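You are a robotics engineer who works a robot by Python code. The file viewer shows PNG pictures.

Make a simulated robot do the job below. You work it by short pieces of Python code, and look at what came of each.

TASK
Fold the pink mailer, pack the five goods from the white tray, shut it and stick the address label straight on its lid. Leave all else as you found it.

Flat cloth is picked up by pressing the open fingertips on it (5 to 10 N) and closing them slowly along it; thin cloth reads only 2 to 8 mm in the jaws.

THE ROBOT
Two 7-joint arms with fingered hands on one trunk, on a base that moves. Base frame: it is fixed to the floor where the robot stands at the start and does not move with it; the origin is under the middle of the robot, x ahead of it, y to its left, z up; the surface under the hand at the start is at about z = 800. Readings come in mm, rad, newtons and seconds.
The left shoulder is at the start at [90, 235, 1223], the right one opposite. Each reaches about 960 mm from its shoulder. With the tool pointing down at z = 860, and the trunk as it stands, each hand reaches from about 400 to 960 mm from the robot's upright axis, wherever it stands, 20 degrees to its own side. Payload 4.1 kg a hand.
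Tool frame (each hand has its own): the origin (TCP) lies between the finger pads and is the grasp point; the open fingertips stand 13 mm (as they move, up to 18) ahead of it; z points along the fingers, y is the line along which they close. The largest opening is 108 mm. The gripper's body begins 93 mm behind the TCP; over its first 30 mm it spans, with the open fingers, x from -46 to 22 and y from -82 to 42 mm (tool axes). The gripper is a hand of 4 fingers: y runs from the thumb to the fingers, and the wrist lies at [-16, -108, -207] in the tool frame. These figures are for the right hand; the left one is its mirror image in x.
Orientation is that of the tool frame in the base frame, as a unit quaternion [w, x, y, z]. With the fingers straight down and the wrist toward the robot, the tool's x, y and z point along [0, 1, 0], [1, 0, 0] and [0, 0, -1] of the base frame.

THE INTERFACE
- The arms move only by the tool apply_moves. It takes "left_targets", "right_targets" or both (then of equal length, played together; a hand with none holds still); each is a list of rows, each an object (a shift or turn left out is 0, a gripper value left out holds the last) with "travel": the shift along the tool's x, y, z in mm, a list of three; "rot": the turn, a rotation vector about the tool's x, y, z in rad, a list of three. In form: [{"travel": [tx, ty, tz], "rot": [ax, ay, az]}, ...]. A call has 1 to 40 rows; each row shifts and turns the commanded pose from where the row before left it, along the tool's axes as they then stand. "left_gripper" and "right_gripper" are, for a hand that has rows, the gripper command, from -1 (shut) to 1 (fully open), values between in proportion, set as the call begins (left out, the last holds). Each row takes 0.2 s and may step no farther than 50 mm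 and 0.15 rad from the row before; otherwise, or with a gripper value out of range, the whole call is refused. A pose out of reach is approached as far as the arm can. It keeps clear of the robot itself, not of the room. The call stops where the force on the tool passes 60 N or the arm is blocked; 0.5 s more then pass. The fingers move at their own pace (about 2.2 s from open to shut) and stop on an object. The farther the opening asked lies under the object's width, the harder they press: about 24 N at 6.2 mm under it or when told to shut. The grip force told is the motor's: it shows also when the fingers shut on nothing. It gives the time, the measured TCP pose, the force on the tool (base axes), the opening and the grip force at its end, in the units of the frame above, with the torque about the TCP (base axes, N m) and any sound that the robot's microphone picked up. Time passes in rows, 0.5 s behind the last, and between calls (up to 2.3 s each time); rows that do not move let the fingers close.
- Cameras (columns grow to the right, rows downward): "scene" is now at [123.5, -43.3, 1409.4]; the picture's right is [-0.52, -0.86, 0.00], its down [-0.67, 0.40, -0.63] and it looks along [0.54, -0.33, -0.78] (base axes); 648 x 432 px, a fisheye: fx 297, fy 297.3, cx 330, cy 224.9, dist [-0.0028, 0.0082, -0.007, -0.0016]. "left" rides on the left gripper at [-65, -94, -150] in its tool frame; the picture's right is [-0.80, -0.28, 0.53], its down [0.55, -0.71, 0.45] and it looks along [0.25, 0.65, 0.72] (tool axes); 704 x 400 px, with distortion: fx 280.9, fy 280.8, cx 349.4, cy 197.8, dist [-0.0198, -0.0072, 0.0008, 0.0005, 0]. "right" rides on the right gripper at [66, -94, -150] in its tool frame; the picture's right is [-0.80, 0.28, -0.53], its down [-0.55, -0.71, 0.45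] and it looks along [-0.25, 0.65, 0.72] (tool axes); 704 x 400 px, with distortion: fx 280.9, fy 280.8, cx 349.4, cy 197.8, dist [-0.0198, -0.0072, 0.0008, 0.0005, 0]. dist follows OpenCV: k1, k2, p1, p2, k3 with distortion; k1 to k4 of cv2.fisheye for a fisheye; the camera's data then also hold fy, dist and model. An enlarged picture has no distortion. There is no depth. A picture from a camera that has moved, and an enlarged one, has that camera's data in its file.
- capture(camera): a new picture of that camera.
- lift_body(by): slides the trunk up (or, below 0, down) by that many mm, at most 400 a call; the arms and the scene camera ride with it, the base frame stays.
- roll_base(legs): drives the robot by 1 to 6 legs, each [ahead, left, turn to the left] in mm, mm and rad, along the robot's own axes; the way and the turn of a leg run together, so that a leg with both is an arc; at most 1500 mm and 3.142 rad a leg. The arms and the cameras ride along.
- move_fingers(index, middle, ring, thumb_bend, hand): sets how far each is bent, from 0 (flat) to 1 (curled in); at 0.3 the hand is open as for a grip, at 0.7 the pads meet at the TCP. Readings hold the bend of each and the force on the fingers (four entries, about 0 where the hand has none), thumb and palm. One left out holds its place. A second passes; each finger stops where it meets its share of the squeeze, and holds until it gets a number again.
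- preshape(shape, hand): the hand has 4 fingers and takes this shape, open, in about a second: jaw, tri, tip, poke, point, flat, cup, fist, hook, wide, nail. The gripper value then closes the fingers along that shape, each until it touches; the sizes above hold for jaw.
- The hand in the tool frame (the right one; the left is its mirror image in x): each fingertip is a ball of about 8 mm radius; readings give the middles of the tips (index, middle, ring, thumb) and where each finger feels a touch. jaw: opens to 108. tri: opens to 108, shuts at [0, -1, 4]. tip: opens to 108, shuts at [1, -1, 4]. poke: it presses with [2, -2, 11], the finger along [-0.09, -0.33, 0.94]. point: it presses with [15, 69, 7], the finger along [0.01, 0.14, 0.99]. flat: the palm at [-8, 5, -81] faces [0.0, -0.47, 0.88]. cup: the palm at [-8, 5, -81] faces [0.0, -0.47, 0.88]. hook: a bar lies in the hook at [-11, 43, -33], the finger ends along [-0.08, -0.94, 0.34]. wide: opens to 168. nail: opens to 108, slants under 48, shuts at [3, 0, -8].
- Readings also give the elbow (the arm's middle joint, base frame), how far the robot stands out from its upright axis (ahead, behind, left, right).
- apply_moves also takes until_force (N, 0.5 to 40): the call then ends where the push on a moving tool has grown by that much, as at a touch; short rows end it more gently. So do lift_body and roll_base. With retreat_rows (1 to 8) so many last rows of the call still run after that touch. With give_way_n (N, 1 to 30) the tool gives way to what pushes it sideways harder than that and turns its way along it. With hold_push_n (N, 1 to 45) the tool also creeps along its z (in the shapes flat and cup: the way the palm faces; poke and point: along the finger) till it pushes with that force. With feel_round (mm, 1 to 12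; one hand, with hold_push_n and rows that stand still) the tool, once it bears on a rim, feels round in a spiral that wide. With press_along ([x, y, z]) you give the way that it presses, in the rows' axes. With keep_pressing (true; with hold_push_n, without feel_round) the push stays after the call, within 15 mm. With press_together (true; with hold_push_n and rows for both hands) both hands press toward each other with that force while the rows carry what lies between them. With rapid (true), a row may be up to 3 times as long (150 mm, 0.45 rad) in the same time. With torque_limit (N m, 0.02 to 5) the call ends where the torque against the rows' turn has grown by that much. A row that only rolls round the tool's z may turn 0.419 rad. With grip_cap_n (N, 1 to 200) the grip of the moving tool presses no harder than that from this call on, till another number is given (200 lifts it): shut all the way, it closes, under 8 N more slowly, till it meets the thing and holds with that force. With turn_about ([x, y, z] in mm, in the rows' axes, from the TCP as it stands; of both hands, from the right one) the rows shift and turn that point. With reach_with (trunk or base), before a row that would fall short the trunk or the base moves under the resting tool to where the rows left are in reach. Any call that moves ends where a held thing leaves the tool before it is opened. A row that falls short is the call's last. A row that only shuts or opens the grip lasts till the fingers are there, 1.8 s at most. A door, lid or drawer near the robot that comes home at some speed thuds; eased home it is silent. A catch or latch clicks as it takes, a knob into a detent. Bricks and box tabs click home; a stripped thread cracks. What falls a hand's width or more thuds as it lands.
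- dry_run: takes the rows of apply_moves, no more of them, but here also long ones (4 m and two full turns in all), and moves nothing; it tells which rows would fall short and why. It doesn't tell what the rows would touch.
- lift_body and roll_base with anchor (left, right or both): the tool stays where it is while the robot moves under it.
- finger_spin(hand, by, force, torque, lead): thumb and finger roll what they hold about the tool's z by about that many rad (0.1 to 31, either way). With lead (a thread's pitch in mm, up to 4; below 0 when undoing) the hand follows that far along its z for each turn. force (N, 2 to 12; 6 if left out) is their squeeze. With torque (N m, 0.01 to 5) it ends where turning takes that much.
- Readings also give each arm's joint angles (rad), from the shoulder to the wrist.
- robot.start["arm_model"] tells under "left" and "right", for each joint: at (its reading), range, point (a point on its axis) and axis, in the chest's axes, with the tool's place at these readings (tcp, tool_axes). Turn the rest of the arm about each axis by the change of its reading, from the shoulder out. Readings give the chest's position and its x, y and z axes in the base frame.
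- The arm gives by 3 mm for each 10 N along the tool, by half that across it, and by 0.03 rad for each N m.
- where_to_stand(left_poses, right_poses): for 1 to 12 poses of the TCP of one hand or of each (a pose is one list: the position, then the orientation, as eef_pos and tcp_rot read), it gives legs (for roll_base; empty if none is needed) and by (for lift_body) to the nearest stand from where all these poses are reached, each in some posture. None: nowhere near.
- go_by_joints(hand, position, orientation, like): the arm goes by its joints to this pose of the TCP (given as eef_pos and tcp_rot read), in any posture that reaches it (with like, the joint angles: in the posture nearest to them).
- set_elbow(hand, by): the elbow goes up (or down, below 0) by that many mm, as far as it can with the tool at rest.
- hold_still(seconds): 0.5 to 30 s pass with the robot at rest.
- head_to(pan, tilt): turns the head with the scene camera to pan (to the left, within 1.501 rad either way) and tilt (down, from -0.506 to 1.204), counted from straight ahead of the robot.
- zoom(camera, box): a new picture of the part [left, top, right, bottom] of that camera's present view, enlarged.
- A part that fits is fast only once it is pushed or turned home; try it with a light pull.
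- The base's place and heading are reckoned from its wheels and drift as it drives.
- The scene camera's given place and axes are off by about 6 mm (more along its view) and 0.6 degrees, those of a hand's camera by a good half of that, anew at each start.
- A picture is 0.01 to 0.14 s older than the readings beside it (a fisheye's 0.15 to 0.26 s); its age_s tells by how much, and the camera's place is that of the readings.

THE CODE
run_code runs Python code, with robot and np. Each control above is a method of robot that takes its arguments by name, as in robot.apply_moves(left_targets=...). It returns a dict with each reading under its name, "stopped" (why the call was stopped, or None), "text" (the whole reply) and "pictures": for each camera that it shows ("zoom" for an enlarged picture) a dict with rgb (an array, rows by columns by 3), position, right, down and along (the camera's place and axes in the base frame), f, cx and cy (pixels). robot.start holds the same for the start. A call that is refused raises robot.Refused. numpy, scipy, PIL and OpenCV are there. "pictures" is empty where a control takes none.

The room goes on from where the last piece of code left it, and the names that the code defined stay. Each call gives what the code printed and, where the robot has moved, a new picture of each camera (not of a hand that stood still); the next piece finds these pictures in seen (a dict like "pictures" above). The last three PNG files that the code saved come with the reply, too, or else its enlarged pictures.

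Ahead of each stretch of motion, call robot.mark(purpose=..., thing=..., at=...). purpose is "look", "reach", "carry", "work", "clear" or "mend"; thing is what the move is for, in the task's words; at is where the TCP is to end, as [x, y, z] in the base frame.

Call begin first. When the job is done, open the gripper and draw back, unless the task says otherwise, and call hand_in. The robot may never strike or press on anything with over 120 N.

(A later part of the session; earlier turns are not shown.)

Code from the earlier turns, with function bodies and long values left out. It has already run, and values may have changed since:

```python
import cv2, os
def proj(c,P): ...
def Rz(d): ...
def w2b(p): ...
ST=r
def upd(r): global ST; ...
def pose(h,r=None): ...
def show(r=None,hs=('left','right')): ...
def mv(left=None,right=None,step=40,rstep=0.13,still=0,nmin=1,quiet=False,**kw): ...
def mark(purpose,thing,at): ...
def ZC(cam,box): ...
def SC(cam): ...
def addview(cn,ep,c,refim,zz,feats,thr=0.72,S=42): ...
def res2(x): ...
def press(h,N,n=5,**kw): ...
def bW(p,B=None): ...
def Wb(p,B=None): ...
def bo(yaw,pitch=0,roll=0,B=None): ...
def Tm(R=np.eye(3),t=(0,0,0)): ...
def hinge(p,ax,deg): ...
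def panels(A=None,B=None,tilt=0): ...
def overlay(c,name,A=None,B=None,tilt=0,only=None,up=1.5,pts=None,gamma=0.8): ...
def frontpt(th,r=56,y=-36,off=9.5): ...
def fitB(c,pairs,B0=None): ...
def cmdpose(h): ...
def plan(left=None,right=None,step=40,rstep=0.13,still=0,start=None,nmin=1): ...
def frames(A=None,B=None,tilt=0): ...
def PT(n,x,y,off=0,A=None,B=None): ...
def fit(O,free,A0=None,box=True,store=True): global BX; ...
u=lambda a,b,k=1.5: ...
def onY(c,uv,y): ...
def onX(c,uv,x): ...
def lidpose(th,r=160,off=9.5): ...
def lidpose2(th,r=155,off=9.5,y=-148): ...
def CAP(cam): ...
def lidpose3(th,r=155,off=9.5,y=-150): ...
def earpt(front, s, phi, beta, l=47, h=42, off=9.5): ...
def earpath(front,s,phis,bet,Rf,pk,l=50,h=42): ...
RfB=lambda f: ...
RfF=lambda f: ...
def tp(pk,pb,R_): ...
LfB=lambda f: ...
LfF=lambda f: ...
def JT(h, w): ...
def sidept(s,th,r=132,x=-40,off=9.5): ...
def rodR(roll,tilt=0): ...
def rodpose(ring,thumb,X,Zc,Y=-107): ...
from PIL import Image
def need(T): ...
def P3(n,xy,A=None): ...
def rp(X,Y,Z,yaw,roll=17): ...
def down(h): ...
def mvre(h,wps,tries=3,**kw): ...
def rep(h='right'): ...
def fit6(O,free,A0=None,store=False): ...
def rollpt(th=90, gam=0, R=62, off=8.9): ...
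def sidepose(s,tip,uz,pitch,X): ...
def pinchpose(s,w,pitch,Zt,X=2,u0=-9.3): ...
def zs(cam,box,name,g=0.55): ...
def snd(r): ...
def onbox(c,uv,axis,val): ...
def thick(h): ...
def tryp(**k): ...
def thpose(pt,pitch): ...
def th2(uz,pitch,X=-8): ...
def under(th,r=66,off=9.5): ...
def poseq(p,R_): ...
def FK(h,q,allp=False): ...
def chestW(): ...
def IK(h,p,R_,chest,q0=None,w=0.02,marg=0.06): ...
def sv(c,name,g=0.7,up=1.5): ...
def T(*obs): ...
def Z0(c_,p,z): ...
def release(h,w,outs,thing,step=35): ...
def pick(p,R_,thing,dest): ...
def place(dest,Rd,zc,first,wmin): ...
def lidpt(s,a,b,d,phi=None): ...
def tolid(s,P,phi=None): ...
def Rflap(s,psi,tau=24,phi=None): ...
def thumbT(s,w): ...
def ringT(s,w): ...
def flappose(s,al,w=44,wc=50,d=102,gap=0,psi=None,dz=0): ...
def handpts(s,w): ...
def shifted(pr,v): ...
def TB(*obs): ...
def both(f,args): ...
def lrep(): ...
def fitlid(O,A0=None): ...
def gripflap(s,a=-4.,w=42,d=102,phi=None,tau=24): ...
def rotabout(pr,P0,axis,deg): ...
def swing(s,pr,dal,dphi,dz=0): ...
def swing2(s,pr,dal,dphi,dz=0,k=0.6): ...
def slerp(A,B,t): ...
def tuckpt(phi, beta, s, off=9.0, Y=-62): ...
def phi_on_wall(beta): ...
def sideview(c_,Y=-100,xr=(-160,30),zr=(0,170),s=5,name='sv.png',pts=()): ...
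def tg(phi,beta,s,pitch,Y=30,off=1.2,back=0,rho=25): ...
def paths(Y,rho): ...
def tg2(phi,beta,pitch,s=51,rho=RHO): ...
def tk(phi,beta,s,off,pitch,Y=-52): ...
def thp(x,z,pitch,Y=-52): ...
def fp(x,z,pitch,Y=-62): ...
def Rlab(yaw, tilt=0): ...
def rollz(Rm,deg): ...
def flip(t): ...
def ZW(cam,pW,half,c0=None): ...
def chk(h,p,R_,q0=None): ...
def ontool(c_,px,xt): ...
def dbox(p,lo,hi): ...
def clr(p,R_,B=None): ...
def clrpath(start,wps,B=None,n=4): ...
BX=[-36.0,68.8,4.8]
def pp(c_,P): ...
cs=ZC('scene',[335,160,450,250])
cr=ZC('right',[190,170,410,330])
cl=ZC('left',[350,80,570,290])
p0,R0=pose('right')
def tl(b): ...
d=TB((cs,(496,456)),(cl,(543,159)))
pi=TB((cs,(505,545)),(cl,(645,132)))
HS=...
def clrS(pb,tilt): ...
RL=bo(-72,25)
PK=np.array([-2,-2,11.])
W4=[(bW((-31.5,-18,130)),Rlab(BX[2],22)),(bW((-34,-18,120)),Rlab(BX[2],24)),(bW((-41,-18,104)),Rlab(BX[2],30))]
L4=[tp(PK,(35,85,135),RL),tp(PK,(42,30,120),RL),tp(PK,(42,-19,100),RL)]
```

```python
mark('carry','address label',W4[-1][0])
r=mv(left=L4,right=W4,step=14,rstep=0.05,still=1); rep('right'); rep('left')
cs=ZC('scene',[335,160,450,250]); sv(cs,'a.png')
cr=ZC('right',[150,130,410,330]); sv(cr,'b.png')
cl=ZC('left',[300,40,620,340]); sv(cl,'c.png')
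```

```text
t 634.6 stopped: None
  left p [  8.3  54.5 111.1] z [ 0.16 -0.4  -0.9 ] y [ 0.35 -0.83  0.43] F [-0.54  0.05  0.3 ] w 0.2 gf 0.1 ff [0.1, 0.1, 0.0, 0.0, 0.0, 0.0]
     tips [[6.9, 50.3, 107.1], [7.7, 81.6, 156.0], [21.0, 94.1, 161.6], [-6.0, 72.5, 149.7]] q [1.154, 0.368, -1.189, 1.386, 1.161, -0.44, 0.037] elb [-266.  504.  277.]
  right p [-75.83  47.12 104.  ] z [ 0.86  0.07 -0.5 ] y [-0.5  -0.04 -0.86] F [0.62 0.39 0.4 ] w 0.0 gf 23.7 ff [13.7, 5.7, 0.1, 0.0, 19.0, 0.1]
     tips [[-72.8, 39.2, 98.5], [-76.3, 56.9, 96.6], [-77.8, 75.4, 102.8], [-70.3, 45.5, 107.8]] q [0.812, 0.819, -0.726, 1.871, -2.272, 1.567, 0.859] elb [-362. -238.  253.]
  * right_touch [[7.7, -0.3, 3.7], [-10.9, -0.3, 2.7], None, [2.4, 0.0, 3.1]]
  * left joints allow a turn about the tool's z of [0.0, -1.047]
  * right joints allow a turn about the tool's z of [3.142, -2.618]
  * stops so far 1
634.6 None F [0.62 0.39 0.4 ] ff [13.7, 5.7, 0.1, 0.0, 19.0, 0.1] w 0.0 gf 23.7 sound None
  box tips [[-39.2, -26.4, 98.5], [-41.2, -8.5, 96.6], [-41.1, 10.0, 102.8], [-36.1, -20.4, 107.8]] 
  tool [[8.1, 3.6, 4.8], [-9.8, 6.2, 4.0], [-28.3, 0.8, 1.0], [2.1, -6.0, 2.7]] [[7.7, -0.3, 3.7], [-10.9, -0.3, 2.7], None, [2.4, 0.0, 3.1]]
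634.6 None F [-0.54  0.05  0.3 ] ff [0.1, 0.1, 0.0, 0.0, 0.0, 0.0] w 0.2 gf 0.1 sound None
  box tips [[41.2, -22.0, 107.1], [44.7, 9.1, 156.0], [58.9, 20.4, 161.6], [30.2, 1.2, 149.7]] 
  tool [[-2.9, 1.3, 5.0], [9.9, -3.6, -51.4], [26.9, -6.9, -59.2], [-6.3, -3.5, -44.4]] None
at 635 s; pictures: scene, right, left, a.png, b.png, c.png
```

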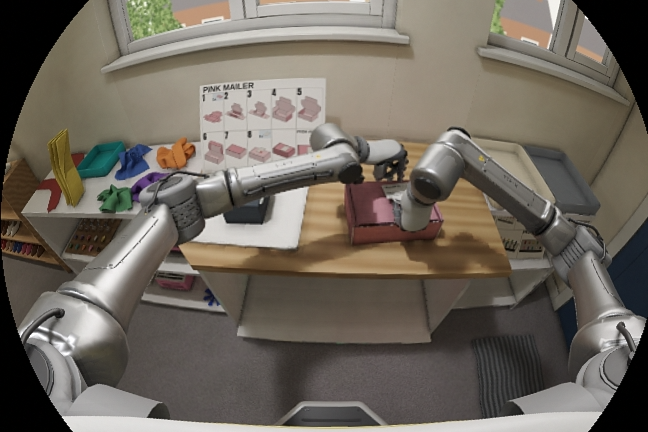

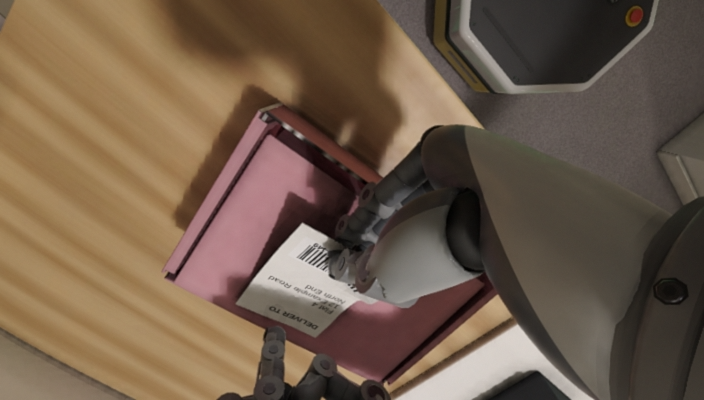

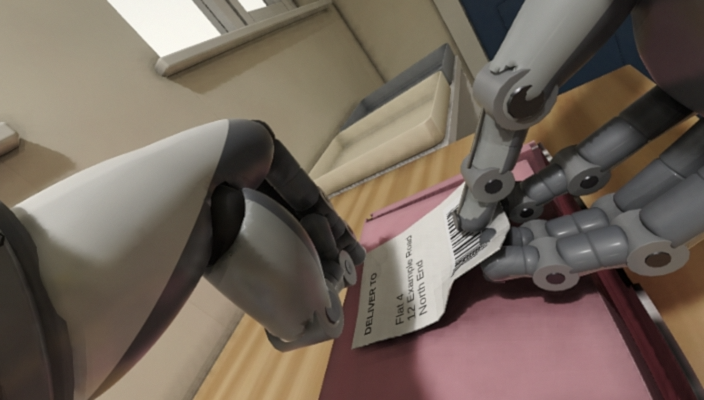

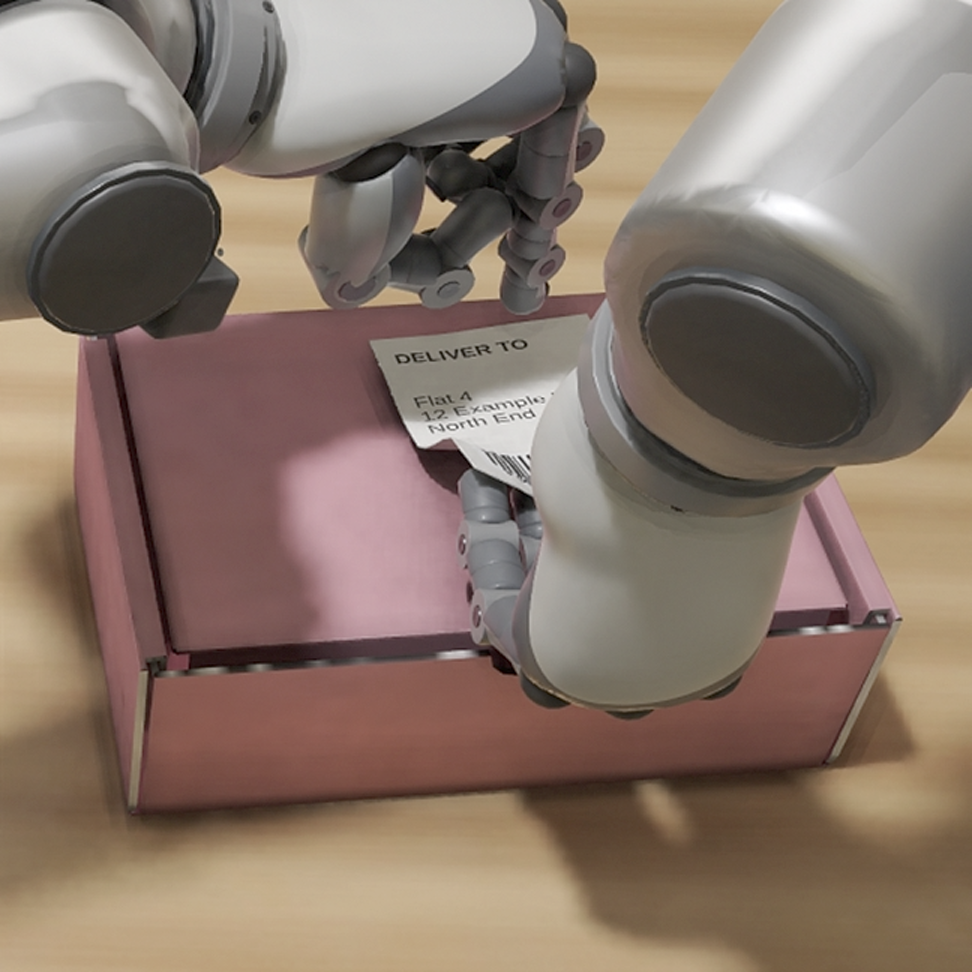

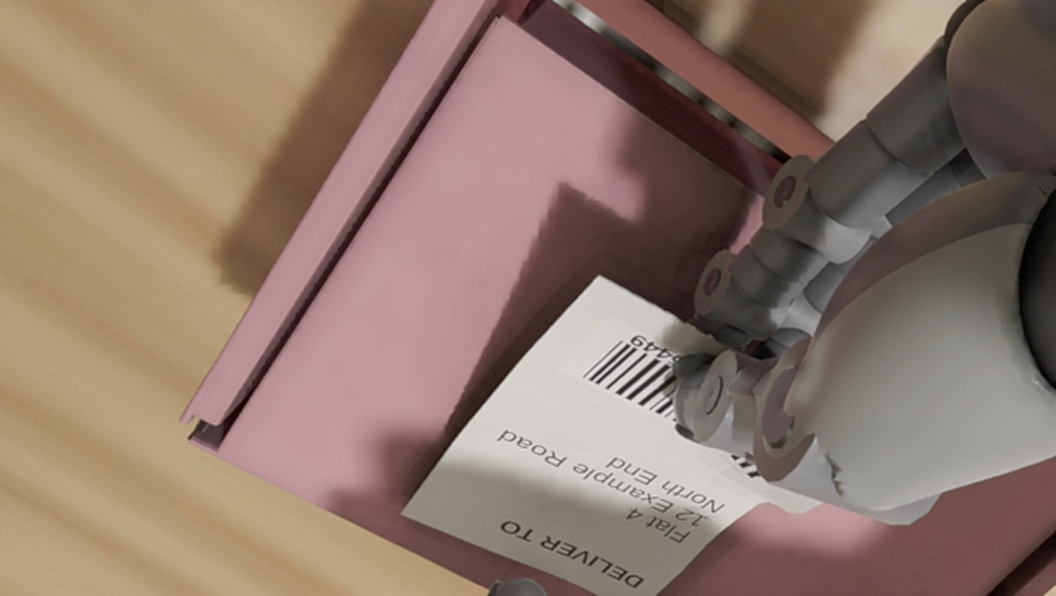

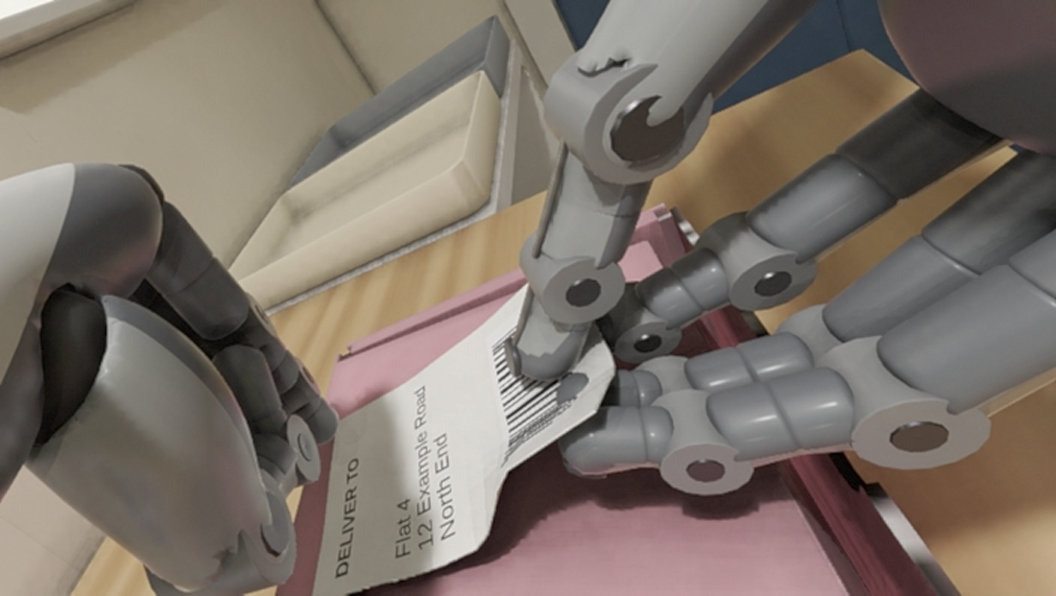

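```python
cr2=ZC('right',[150,200,410,400]); sv(cr2,'b.png')
cl2=ZC('left',[300,180,520,400]); sv(cl2,'c.png')
print('farR',TB((cs,(589,314)),(cr,(402,514))), onbox(cr,u(402,514),2,77))
print('farL',onbox(cs,u(370,340),2,77))
print('lidBR',onbox(cr,u(217,450),2,76.5),'lidFR',onbox(cr,u(501,16),2,70.5),'lidFL',onbox(cs,u(174,651),2,70.5))
def orthoB(c_,name,z=76.5,s=4):
    xs=np.arange(95,-95,-1/s); ys=np.arange(125,-125,-1/s); X,Y=np.meshgrid(xs,ys,indexing='ij')
    Zz=z-(72-X)/144*6; P=np.stack([X.ravel(),Y.ravel(),Zz.ravel()],1)@Rz(BX[2]).T+np.array([BX[0],BX[1],0])
    uv=proj(c_,w2b(P)).astype(np.float32)
    im=cv2.remap(np.ascontiguousarray(c_['rgb']),uv[:,0].reshape(X.shape),uv[:,1].reshape(X.shape),cv2.INTER_CUBIC)
    f=lambda x,y:(int((125-y)*s),int((95-x)*s))
    cv2.rectangle(im,f(57.5,19),f(-57.5,-57),(0,200,0),1); cv2.rectangle(im,f(72,104.5),f(-72,-104.5),(0,0,255),1)
    Image.fromarray(im).save(name); return im
orthoB(cr2,'a.png');
```

```text
farR (array([ 56.6, -55.3,  83.3]), [1.3, 1.3]) [ 65.09 -53.88  77.  ]
farL [54.9 19.6 77. ]
lidBR [  74.8  -104.73   76.5 ] lidFR [ -70.14 -105.02   70.5 ] lidFL [-72.37 104.73  70.5 ]
at 635 s; pictures: b.png, c.png, a.png
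```

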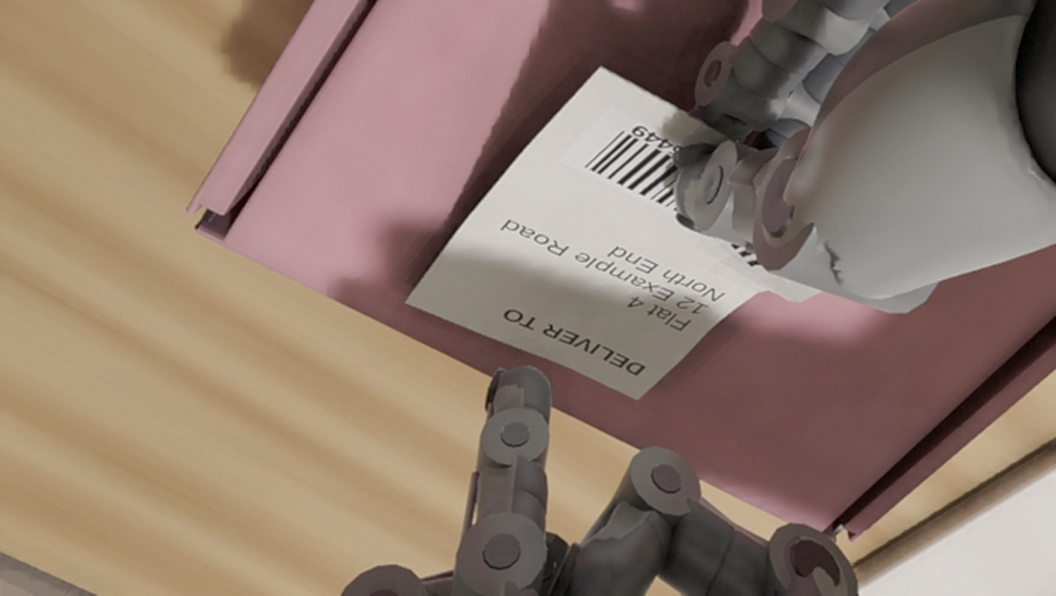

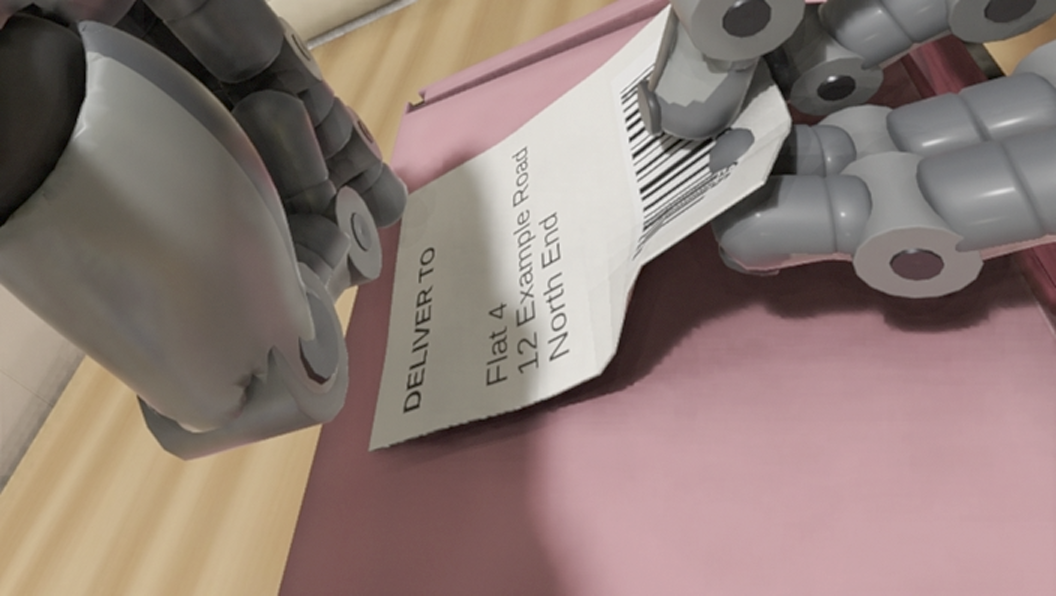

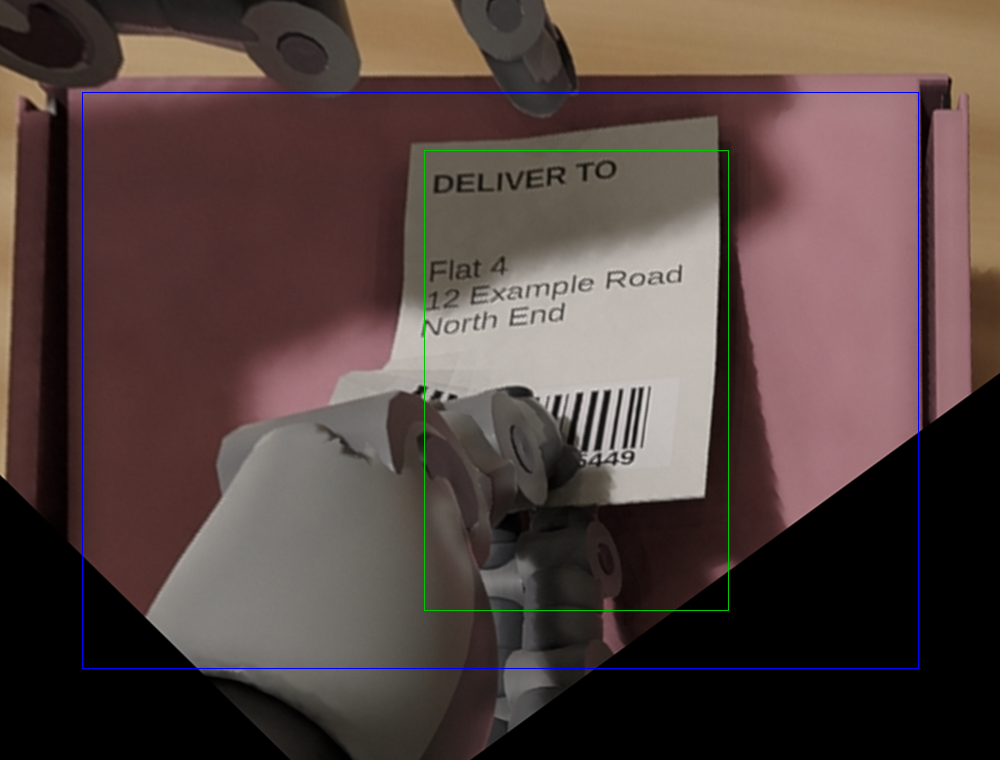

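```python
print('farL',TB((cs,(370,340)),(cr2,(638,399)),(cl2,(370,450))),TB((cr2,(638,399)),(cl2,(370,450))))
print('D',TB((cs,(397,360)),(cr2,(637,371)),(cl2,(412,408))),TB((cr2,(637,371)),(cl2,(412,408))))
print('O',TB((cs,(521,344)),(cr2,(512,316)),(cl2,(428,256))),TB((cr2,(512,316)),(cl2,(428,256))))
print('1',TB((cr2,(708,306)),(cl2,(530,366))),'d',TB((cr2,(506,227)),(cl2,(521,153))))
print('lidBR',TB((cr2,(223,241)),(cl2,(425,104))))
```

```text
farL (array([55.3, 20.7, 77.1]), [1.1, 1.7, 1.6]) (array([55.9, 21.3, 76.8]), [1.5, 1.5])
D (array([44.5, 13.3, 77.9]), [1.1, 2.2, 1.4]) (array([44.9, 13.6, 78.1]), [1.8, 1.8])
O (array([ 46.3, -28.8,  79.9]), [1.3, 2.0, 1.6]) (array([ 46.7, -28.1,  79.8]), [1.7, 1.7])
1 (array([ 9.8, 13.3, 83.4]), [0.5, 0.5]) d (array([ 15.1, -47.2,  86.6]), [1.8, 1.8])
lidBR (array([  66.2, -103.9,   78.8]), [4.5, 4.5])
at 635 s; pictures: none, as the robot has not moved
```

```python
def dab_rows(h,dz):
    R_=pose(h)[1]; return [{'travel':[float(v) for v in R_.T@np.array([0,0,-d])],'rot':[0,0,0]} for d in dz]
pl,Rl=pose('left')
mark('work','address label',pl-np.array([0,0,24]))
r=upd(robot.apply_moves(left_targets=dab_rows('left',[5,5,5,3,2]+[1]*9),until_force=2.5)); show(r,['left']); rep('left'); rep('right')
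cr2=ZC('right',[150,200,410,400]); sv(cr2,'b.png')
cl2=ZC('left',[300,140,560,400]); sv(cl2,'c.png')
orthoB(cr2,'a.png');
```

```text
t 638.2 stopped: stopped in row 14 (left hand): the force on the tool changed by as much as was asked; the commanded pose now lies on the row's line, as far along as the tool got
  left p [ 5.66 53.53 85.4 ] z [ 0.16 -0.4  -0.9 ] y [ 0.35 -0.83  0.43] F [ 0.21 -1.08  0.4 ] w 0.2 gf 0.1 ff [1.2, 0.0, 0.0, 0.0, 0.1, 0.1]
     tips [[3.0, 51.6, 82.4], [5.1, 80.7, 130.3], [18.3, 93.1, 135.9], [-8.7, 71.6, 124.0]] q [1.127, 0.346, -1.204, 1.346, 1.176, -0.407, -0.01] elb [-270.  496.  262.]
  * left_touch [[-3.1, -3.3, 9.1], None, None, None]
  * right_touch [[8.0, -0.3, 4.5], [-10.5, 1.5, 3.5], None, [2.3, -1.9, 3.7]]
  * left joints allow a turn about the tool's z of [0.0, -1.047]
  * stops so far 1
  * stopped in row 14 (left hand) the force on the tool changed by as much as was asked; the commanded pose now lies on the row's line, as far along as the tool got
638.2 stopped in row 14 (left hand): the force on the tool changed by as much as was asked; the commanded pose now lies on the row's line, as far along as the tool got F [ 0.21 -1.08  0.4 ] ff [1.2, 0.0, 0.0, 0.0, 0.1, 0.1] w 0.2 gf 0.1 sound None
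  box tips [[37.4, -20.4, 82.4], [41.9, 8.4, 130.3], [56.2, 19.7, 135.9], [27.5, 0.5, 124.0]] 
  tool [[-3.2, -0.6, 3.0], [9.9, -3.6, -51.4], [26.9, -6.9, -59.2], [-6.3, -3.5, -44.4]] [[-3.1, -3.3, 9.1], None, None, None]
638.2 stopped in row 14 (left hand): the force on the tool changed by as much as was asked; the commanded pose now lies on the row's line, as far along as the tool got F [ 0.87 -0.48  0.2 ] ff [13.6, 4.9, 0.0, 0.1, 18.6, 0.0] w 0.0 gf 23.7 sound None
  box tips [[-39.2, -26.5, 98.4], [-41.3, -8.6, 96.5], [-41.2, 9.9, 102.7], [-36.1, -19.2, 107.6]] 
  tool [[8.1, 3.6, 4.8], [-9.8, 6.2, 4.0], [-28.3, 0.8, 1.0], [0.8, -6.0, 2.9]] [[8.0, -0.3, 4.5], [-10.5, 1.5, 3.5], None, [2.3, -1.9, 3.7]]
at 638 s; pictures: scene, left, b.png, c.png, a.png
```

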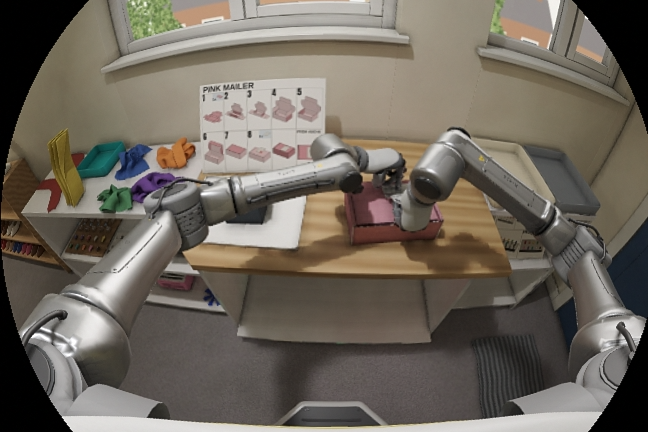

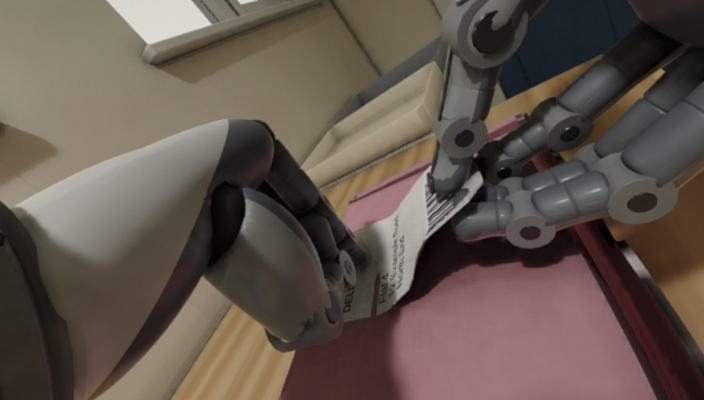

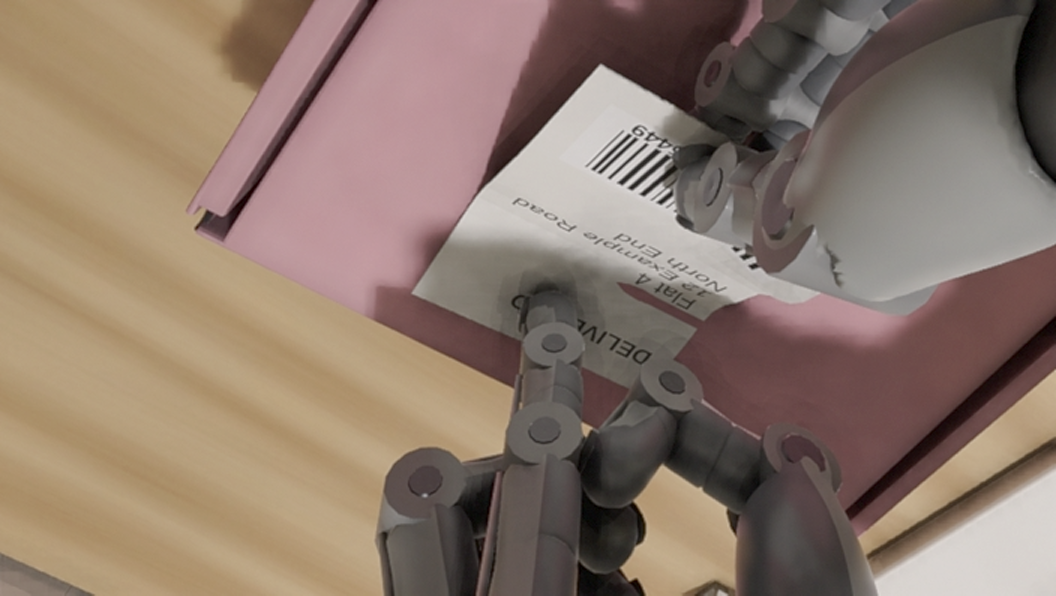

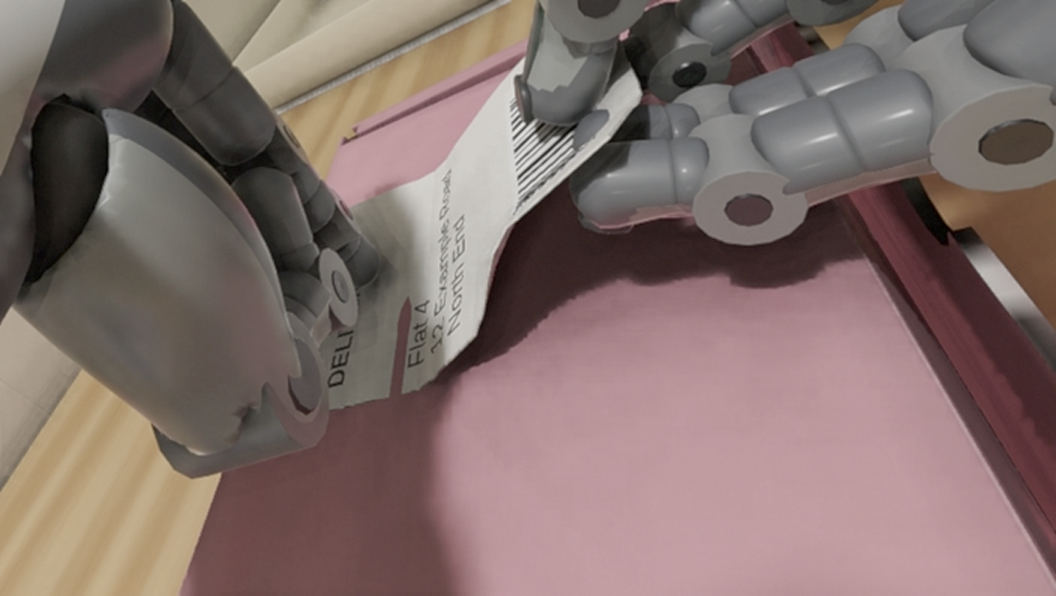

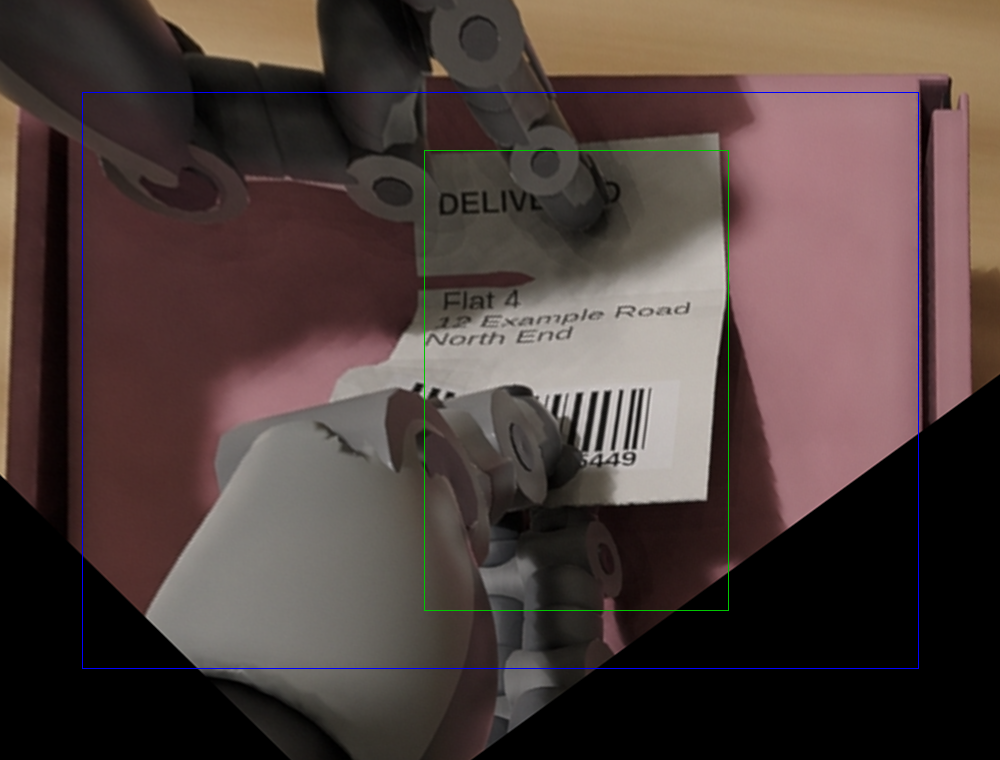

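```python
p0,R0=pose('right'); piv=bW((37,-20,0)); piv[2]=p0[2]
A=Rz(-2.8); p1=piv+A@(p0-piv)+np.array([0.5,0,0])
mark('work','address label',p1)
r=mv(right=[(p1,A@R0)],step=1.5,still=1); rep('right'); rep('left')
cr2=ZC('right',[150,200,410,400]); sv(cr2,'b.png')
cl2=ZC('left',[300,140,560,400]); sv(cl2,'c.png')
orthoB(cr2,'a.png');
```

```text
t 639.5 stopped: None
  right p [-74.91  50.09 104.5 ] z [ 0.86  0.04 -0.51] y [-0.51 -0.02 -0.86] F [-0.58 -0.89  0.6 ] w 0.0 gf 24.4 ff [13.5, 5.1, 0.1, 0.0, 18.4, 0.1]
     tips [[-72.3, 42.1, 98.9], [-75.0, 59.9, 97.2], [-75.5, 78.4, 103.4], [-69.3, 49.5, 108.2]] q [0.82, 0.796, -0.728, 1.862, -2.29, 1.592, 0.909] elb [-355. -229.  253.]
  * left_touch [[-4.1, 1.8, 10.5], None, None, None]
  * right_touch [[8.0, -1.1, 3.9], [-11.1, 0.8, 3.1], None, [2.4, -0.7, 3.1]]
  * right joints allow a turn about the tool's z of [2.967, -2.793]
  * stops so far 1
639.5 None F [-0.58 -0.89  0.6 ] ff [13.5, 5.1, 0.1, 0.0, 18.4, 0.1] w 0.0 gf 24.4 sound None
  box tips [[-38.4, -23.6, 98.9], [-39.6, -5.6, 97.2], [-38.6, 12.9, 103.4], [-34.8, -16.5, 108.2]] 
  tool [[8.1, 3.6, 4.8], [-9.8, 6.2, 4.0], [-28.3, 0.8, 1.0], [0.8, -6.0, 2.9]] [[8.0, -1.1, 3.9], [-11.1, 0.8, 3.1], None, [2.4, -0.7, 3.1]]
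639.5 None F [0.73 0.73 1.4 ] ff [1.1, 0.1, 0.0, 0.0, 0.1, 0.0] w 0.2 gf 0.0 sound None
  box tips [[41.5, -22.6, 83.2], [44.2, 8.3, 130.4], [58.4, 19.6, 136.0], [29.7, 0.4, 124.1]] 
  tool [[-2.1, 2.0, 3.5], [9.9, -3.6, -51.4], [26.9, -6.9, -59.2], [-6.3, -3.5, -44.4]] [[-4.1, 1.8, 10.5], None, None, None]
at 639 s; pictures: scene, right, b.png, c.png, a.png
```

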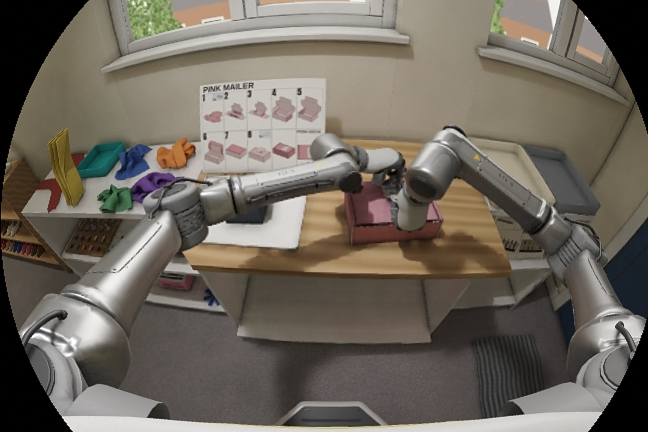

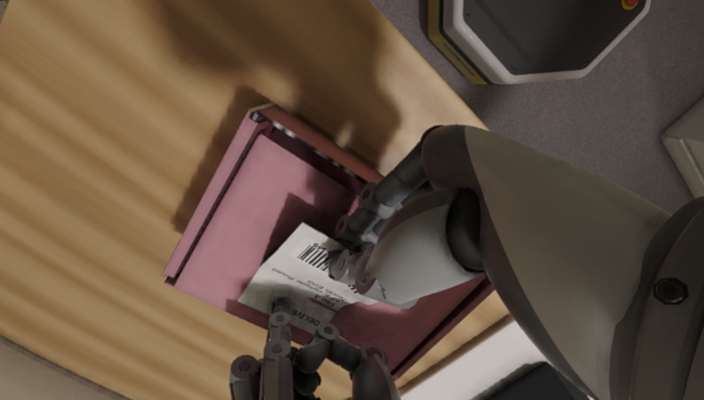

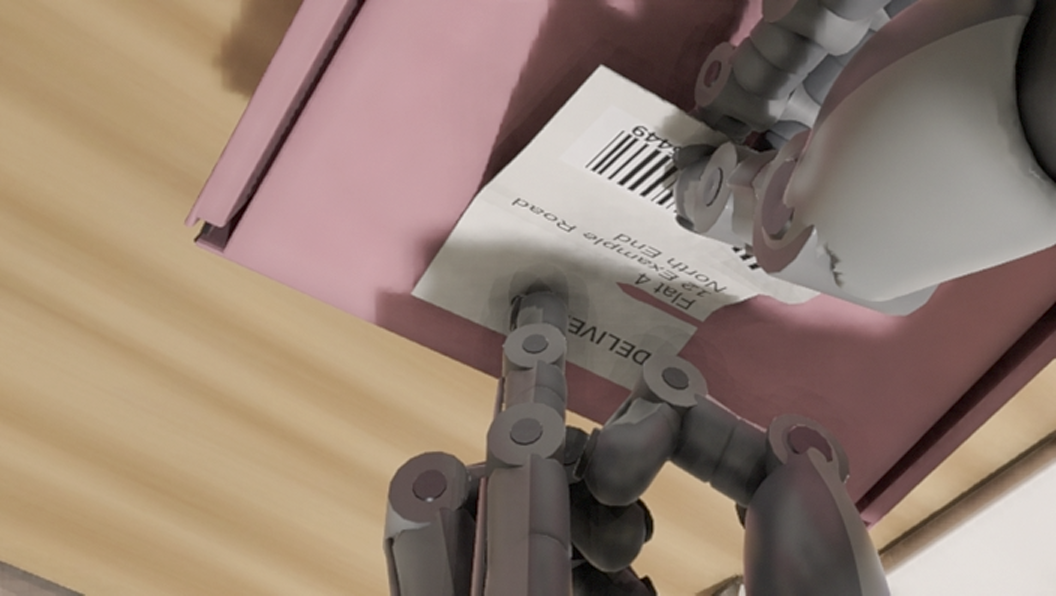

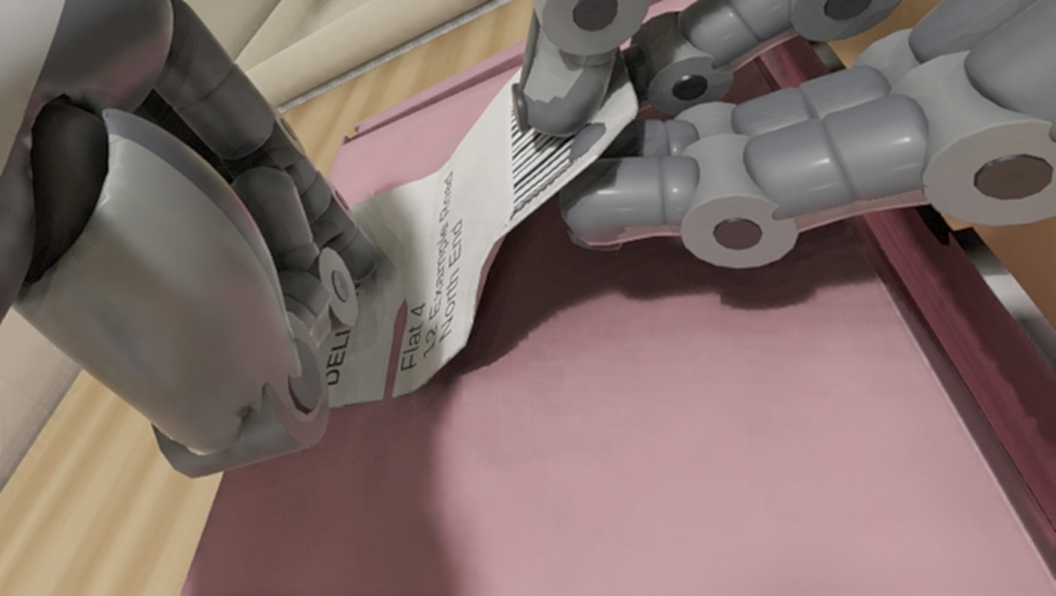

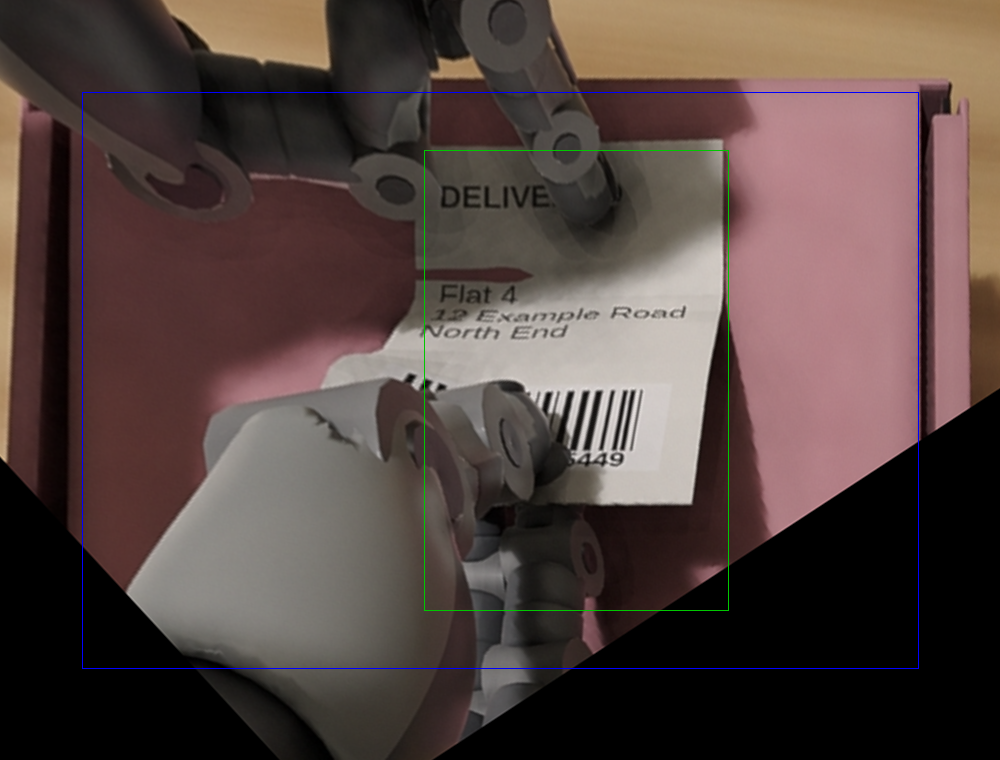

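```python
mark('work','address label',pose('left')[0])
r=press('left',5,n=7); rep('left')
cr2=ZC('right',[150,200,410,400]); orthoB(cr2,'a.png'); sv(cr2,'b.png')
```

```text
t 641.4 stopped: None
  left p [ 7.99 52.33 84.  ] z [ 0.16 -0.4  -0.9 ] y [ 0.35 -0.83  0.43] F [ 0.52 -0.37  6.2 ] w 0.2 gf 0.2 ff [5.9, 0.1, 0.0, 0.1, 0.0, 0.1]
     tips [[4.9, 50.4, 81.5], [7.5, 79.7, 128.8], [20.7, 92.1, 134.3], [-6.3, 70.6, 122.6]] q [1.126, 0.344, -1.204, 1.34, 1.183, -0.4, -0.019] elb [-270.  497.  263.]
  * left_mean force [0.49, -0.21, 3.74]
  * left_still pressing with 5
  * left_touch [[-3.7, -0.5, 10.2], None, None, None]
  * right_mean force [-0.1, 0.13, 0.05]
  * right_touch [[8.3, 0.0, 4.1], [-10.2, 0.9, 2.9], None, [1.9, -1.0, 2.7]]
  * left joints allow a turn about the tool's z of [0.0, -0.873]
  * stops so far 1
641.4 None F [ 0.52 -0.37  6.2 ] ff [5.9, 0.1, 0.0, 0.1, 0.0, 0.1] w 0.2 gf 0.2 sound None
  box tips [[39.2, -21.7, 81.5], [44.2, 7.2, 128.8], [58.5, 18.5, 134.3], [29.7, -0.7, 122.6]] 
  tool [[-3.6, -0.6, 2.5], [9.9, -3.6, -51.4], [26.9, -6.9, -59.2], [-6.3, -3.5, -44.4]] [[-3.7, -0.5, 10.2], None, None, None]
at 641 s; pictures: scene, a.png, b.png
```

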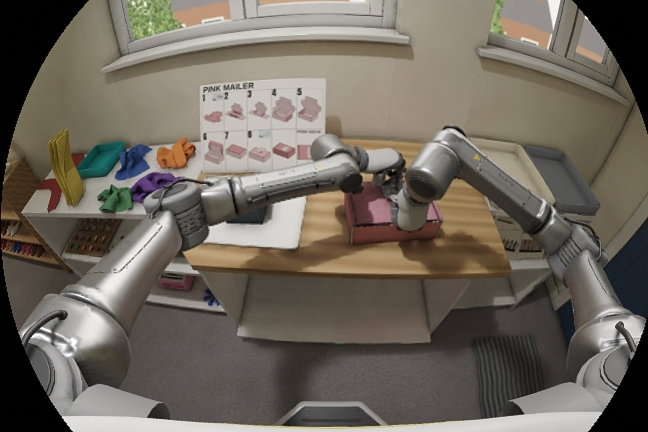

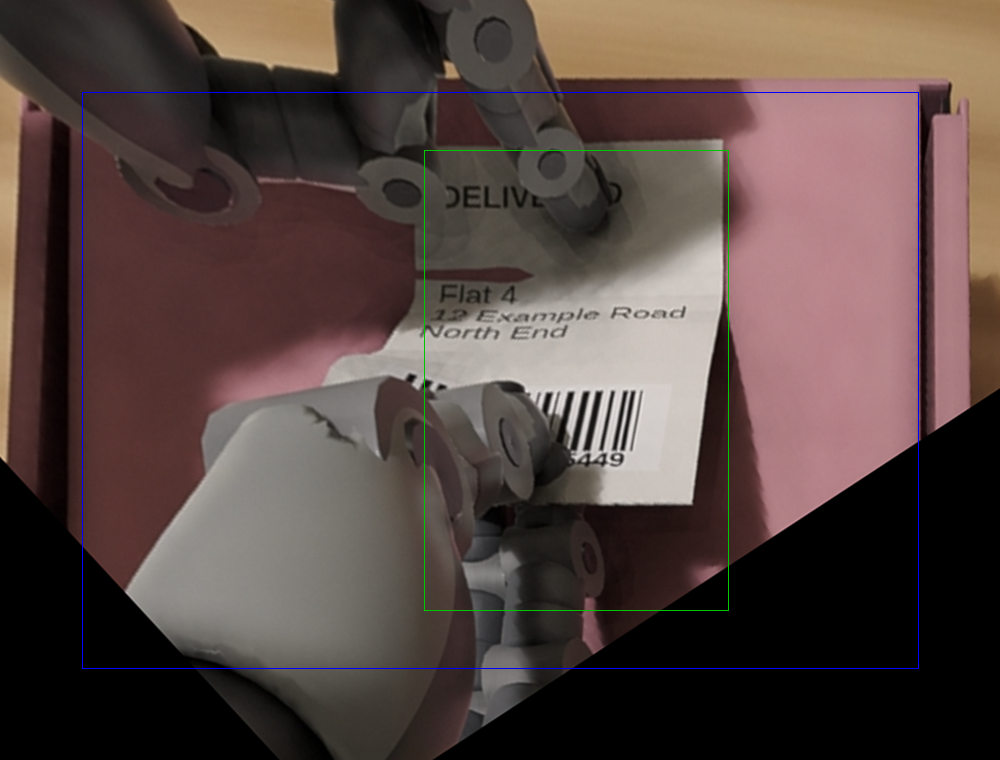

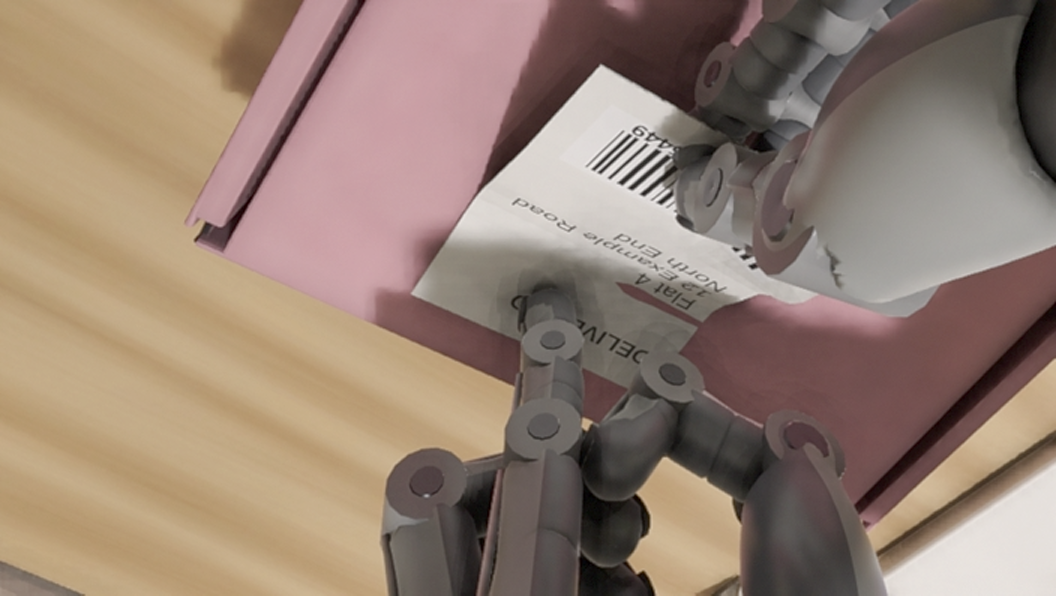

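```python
p0,R0=pose('right'); b0=Wb(p0)
out=[(bW((-88,b0[1],105)),R0),(bW((-112,b0[1],120)),R0)]
mark('clear','address label',out[-1][0])
r=upd(robot.move_fingers(thumb_bend=0.57,hand='right')); rep('right')
if ST['right_finger forces'][4]<2:
    r=mv(right=out,step=10); rep('right'); rep('left')
cr2=ZC('right',[150,150,410,400]); orthoB(cr2,'a.png'); sv(cr2,'b.png')
cl2=ZC('left',[300,140,600,400]); sv(cl2,'c.png')
```

```text
642.7 None F [ 0.07  0.85 -0.1 ] ff [1.0, 0.0, 0.0, 0.1, 0.0, 0.1] w 19.5 gf 0.3 sound None
  box tips [[-38.4, -23.6, 98.9], [-39.6, -5.6, 97.2], [-38.6, 12.9, 103.4], [-22.5, -15.0, 127.6]] 
  tool [[8.1, 3.6, 4.8], [-9.8, 6.2, 4.0], [-28.3, 0.8, 1.0], [-1.3, -28.9, 3.7]] [[7.4, -3.0, 3.9], None, None, None]
t 645.5 stopped: None
  right p [-146.55   45.26  119.5 ] z [ 0.86  0.03 -0.5 ] y [-0.5  -0.02 -0.86] F [-0.45 -0.23 -0.7 ] w 19.9 gf 0.1 ff [0.4, 0.0, 0.1, 0.0, 0.0, 0.0]
     tips [[-144.0, 37.2, 114.0], [-146.5, 55.0, 112.1], [-147.0, 73.6, 118.1], [-128.8, 47.3, 142.6]] q [0.771, 0.855, -0.716, 2.101, -2.272, 1.696, 1.052] elb [-375. -253.  251.]
  * left_still pressing with 5
  * left_touch [[-6.8, -7.1, 8.2], None, None, None]
  * right_touch [[8.4, -2.4, 3.7], None, None, None]
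  * right joints allow a turn about the tool's z of [2.967, -2.443]
  * stops so far 1
645.5 None F [-0.45 -0.23 -0.7 ] ff [0.4, 0.0, 0.1, 0.0, 0.0, 0.0] w 19.9 gf 0.1 sound None
  box tips [[-110.2, -22.4, 114.0], [-111.3, -4.5, 112.1], [-110.2, 14.0, 118.1], [-94.3, -13.7, 142.6]] 
  tool [[8.1, 3.6, 4.8], [-9.8, 6.2, 4.0], [-28.3, 0.8, 1.0], [-1.3, -28.9, 3.7]] [[8.4, -2.4, 3.7], None, None, None]
645.5 None F [-1.31  0.56  3.4 ] ff [3.4, 0.1, 0.0, 0.1, 0.1, 0.0] w 0.2 gf 0.0 sound None
  box tips [[34.9, -11.4, 81.7], [42.5, 8.9, 130.3], [56.7, 20.2, 135.9], [28.0, 0.9, 124.1]] 
  tool [[-3.4, -9.2, -0.2], [9.9, -3.6, -51.4], [26.9, -6.9, -59.2], [-6.3, -3.5, -44.4]] [[-6.8, -7.1, 8.2], None, None, None]
at 646 s; pictures: scene, right, a.png, b.png, c.png
```

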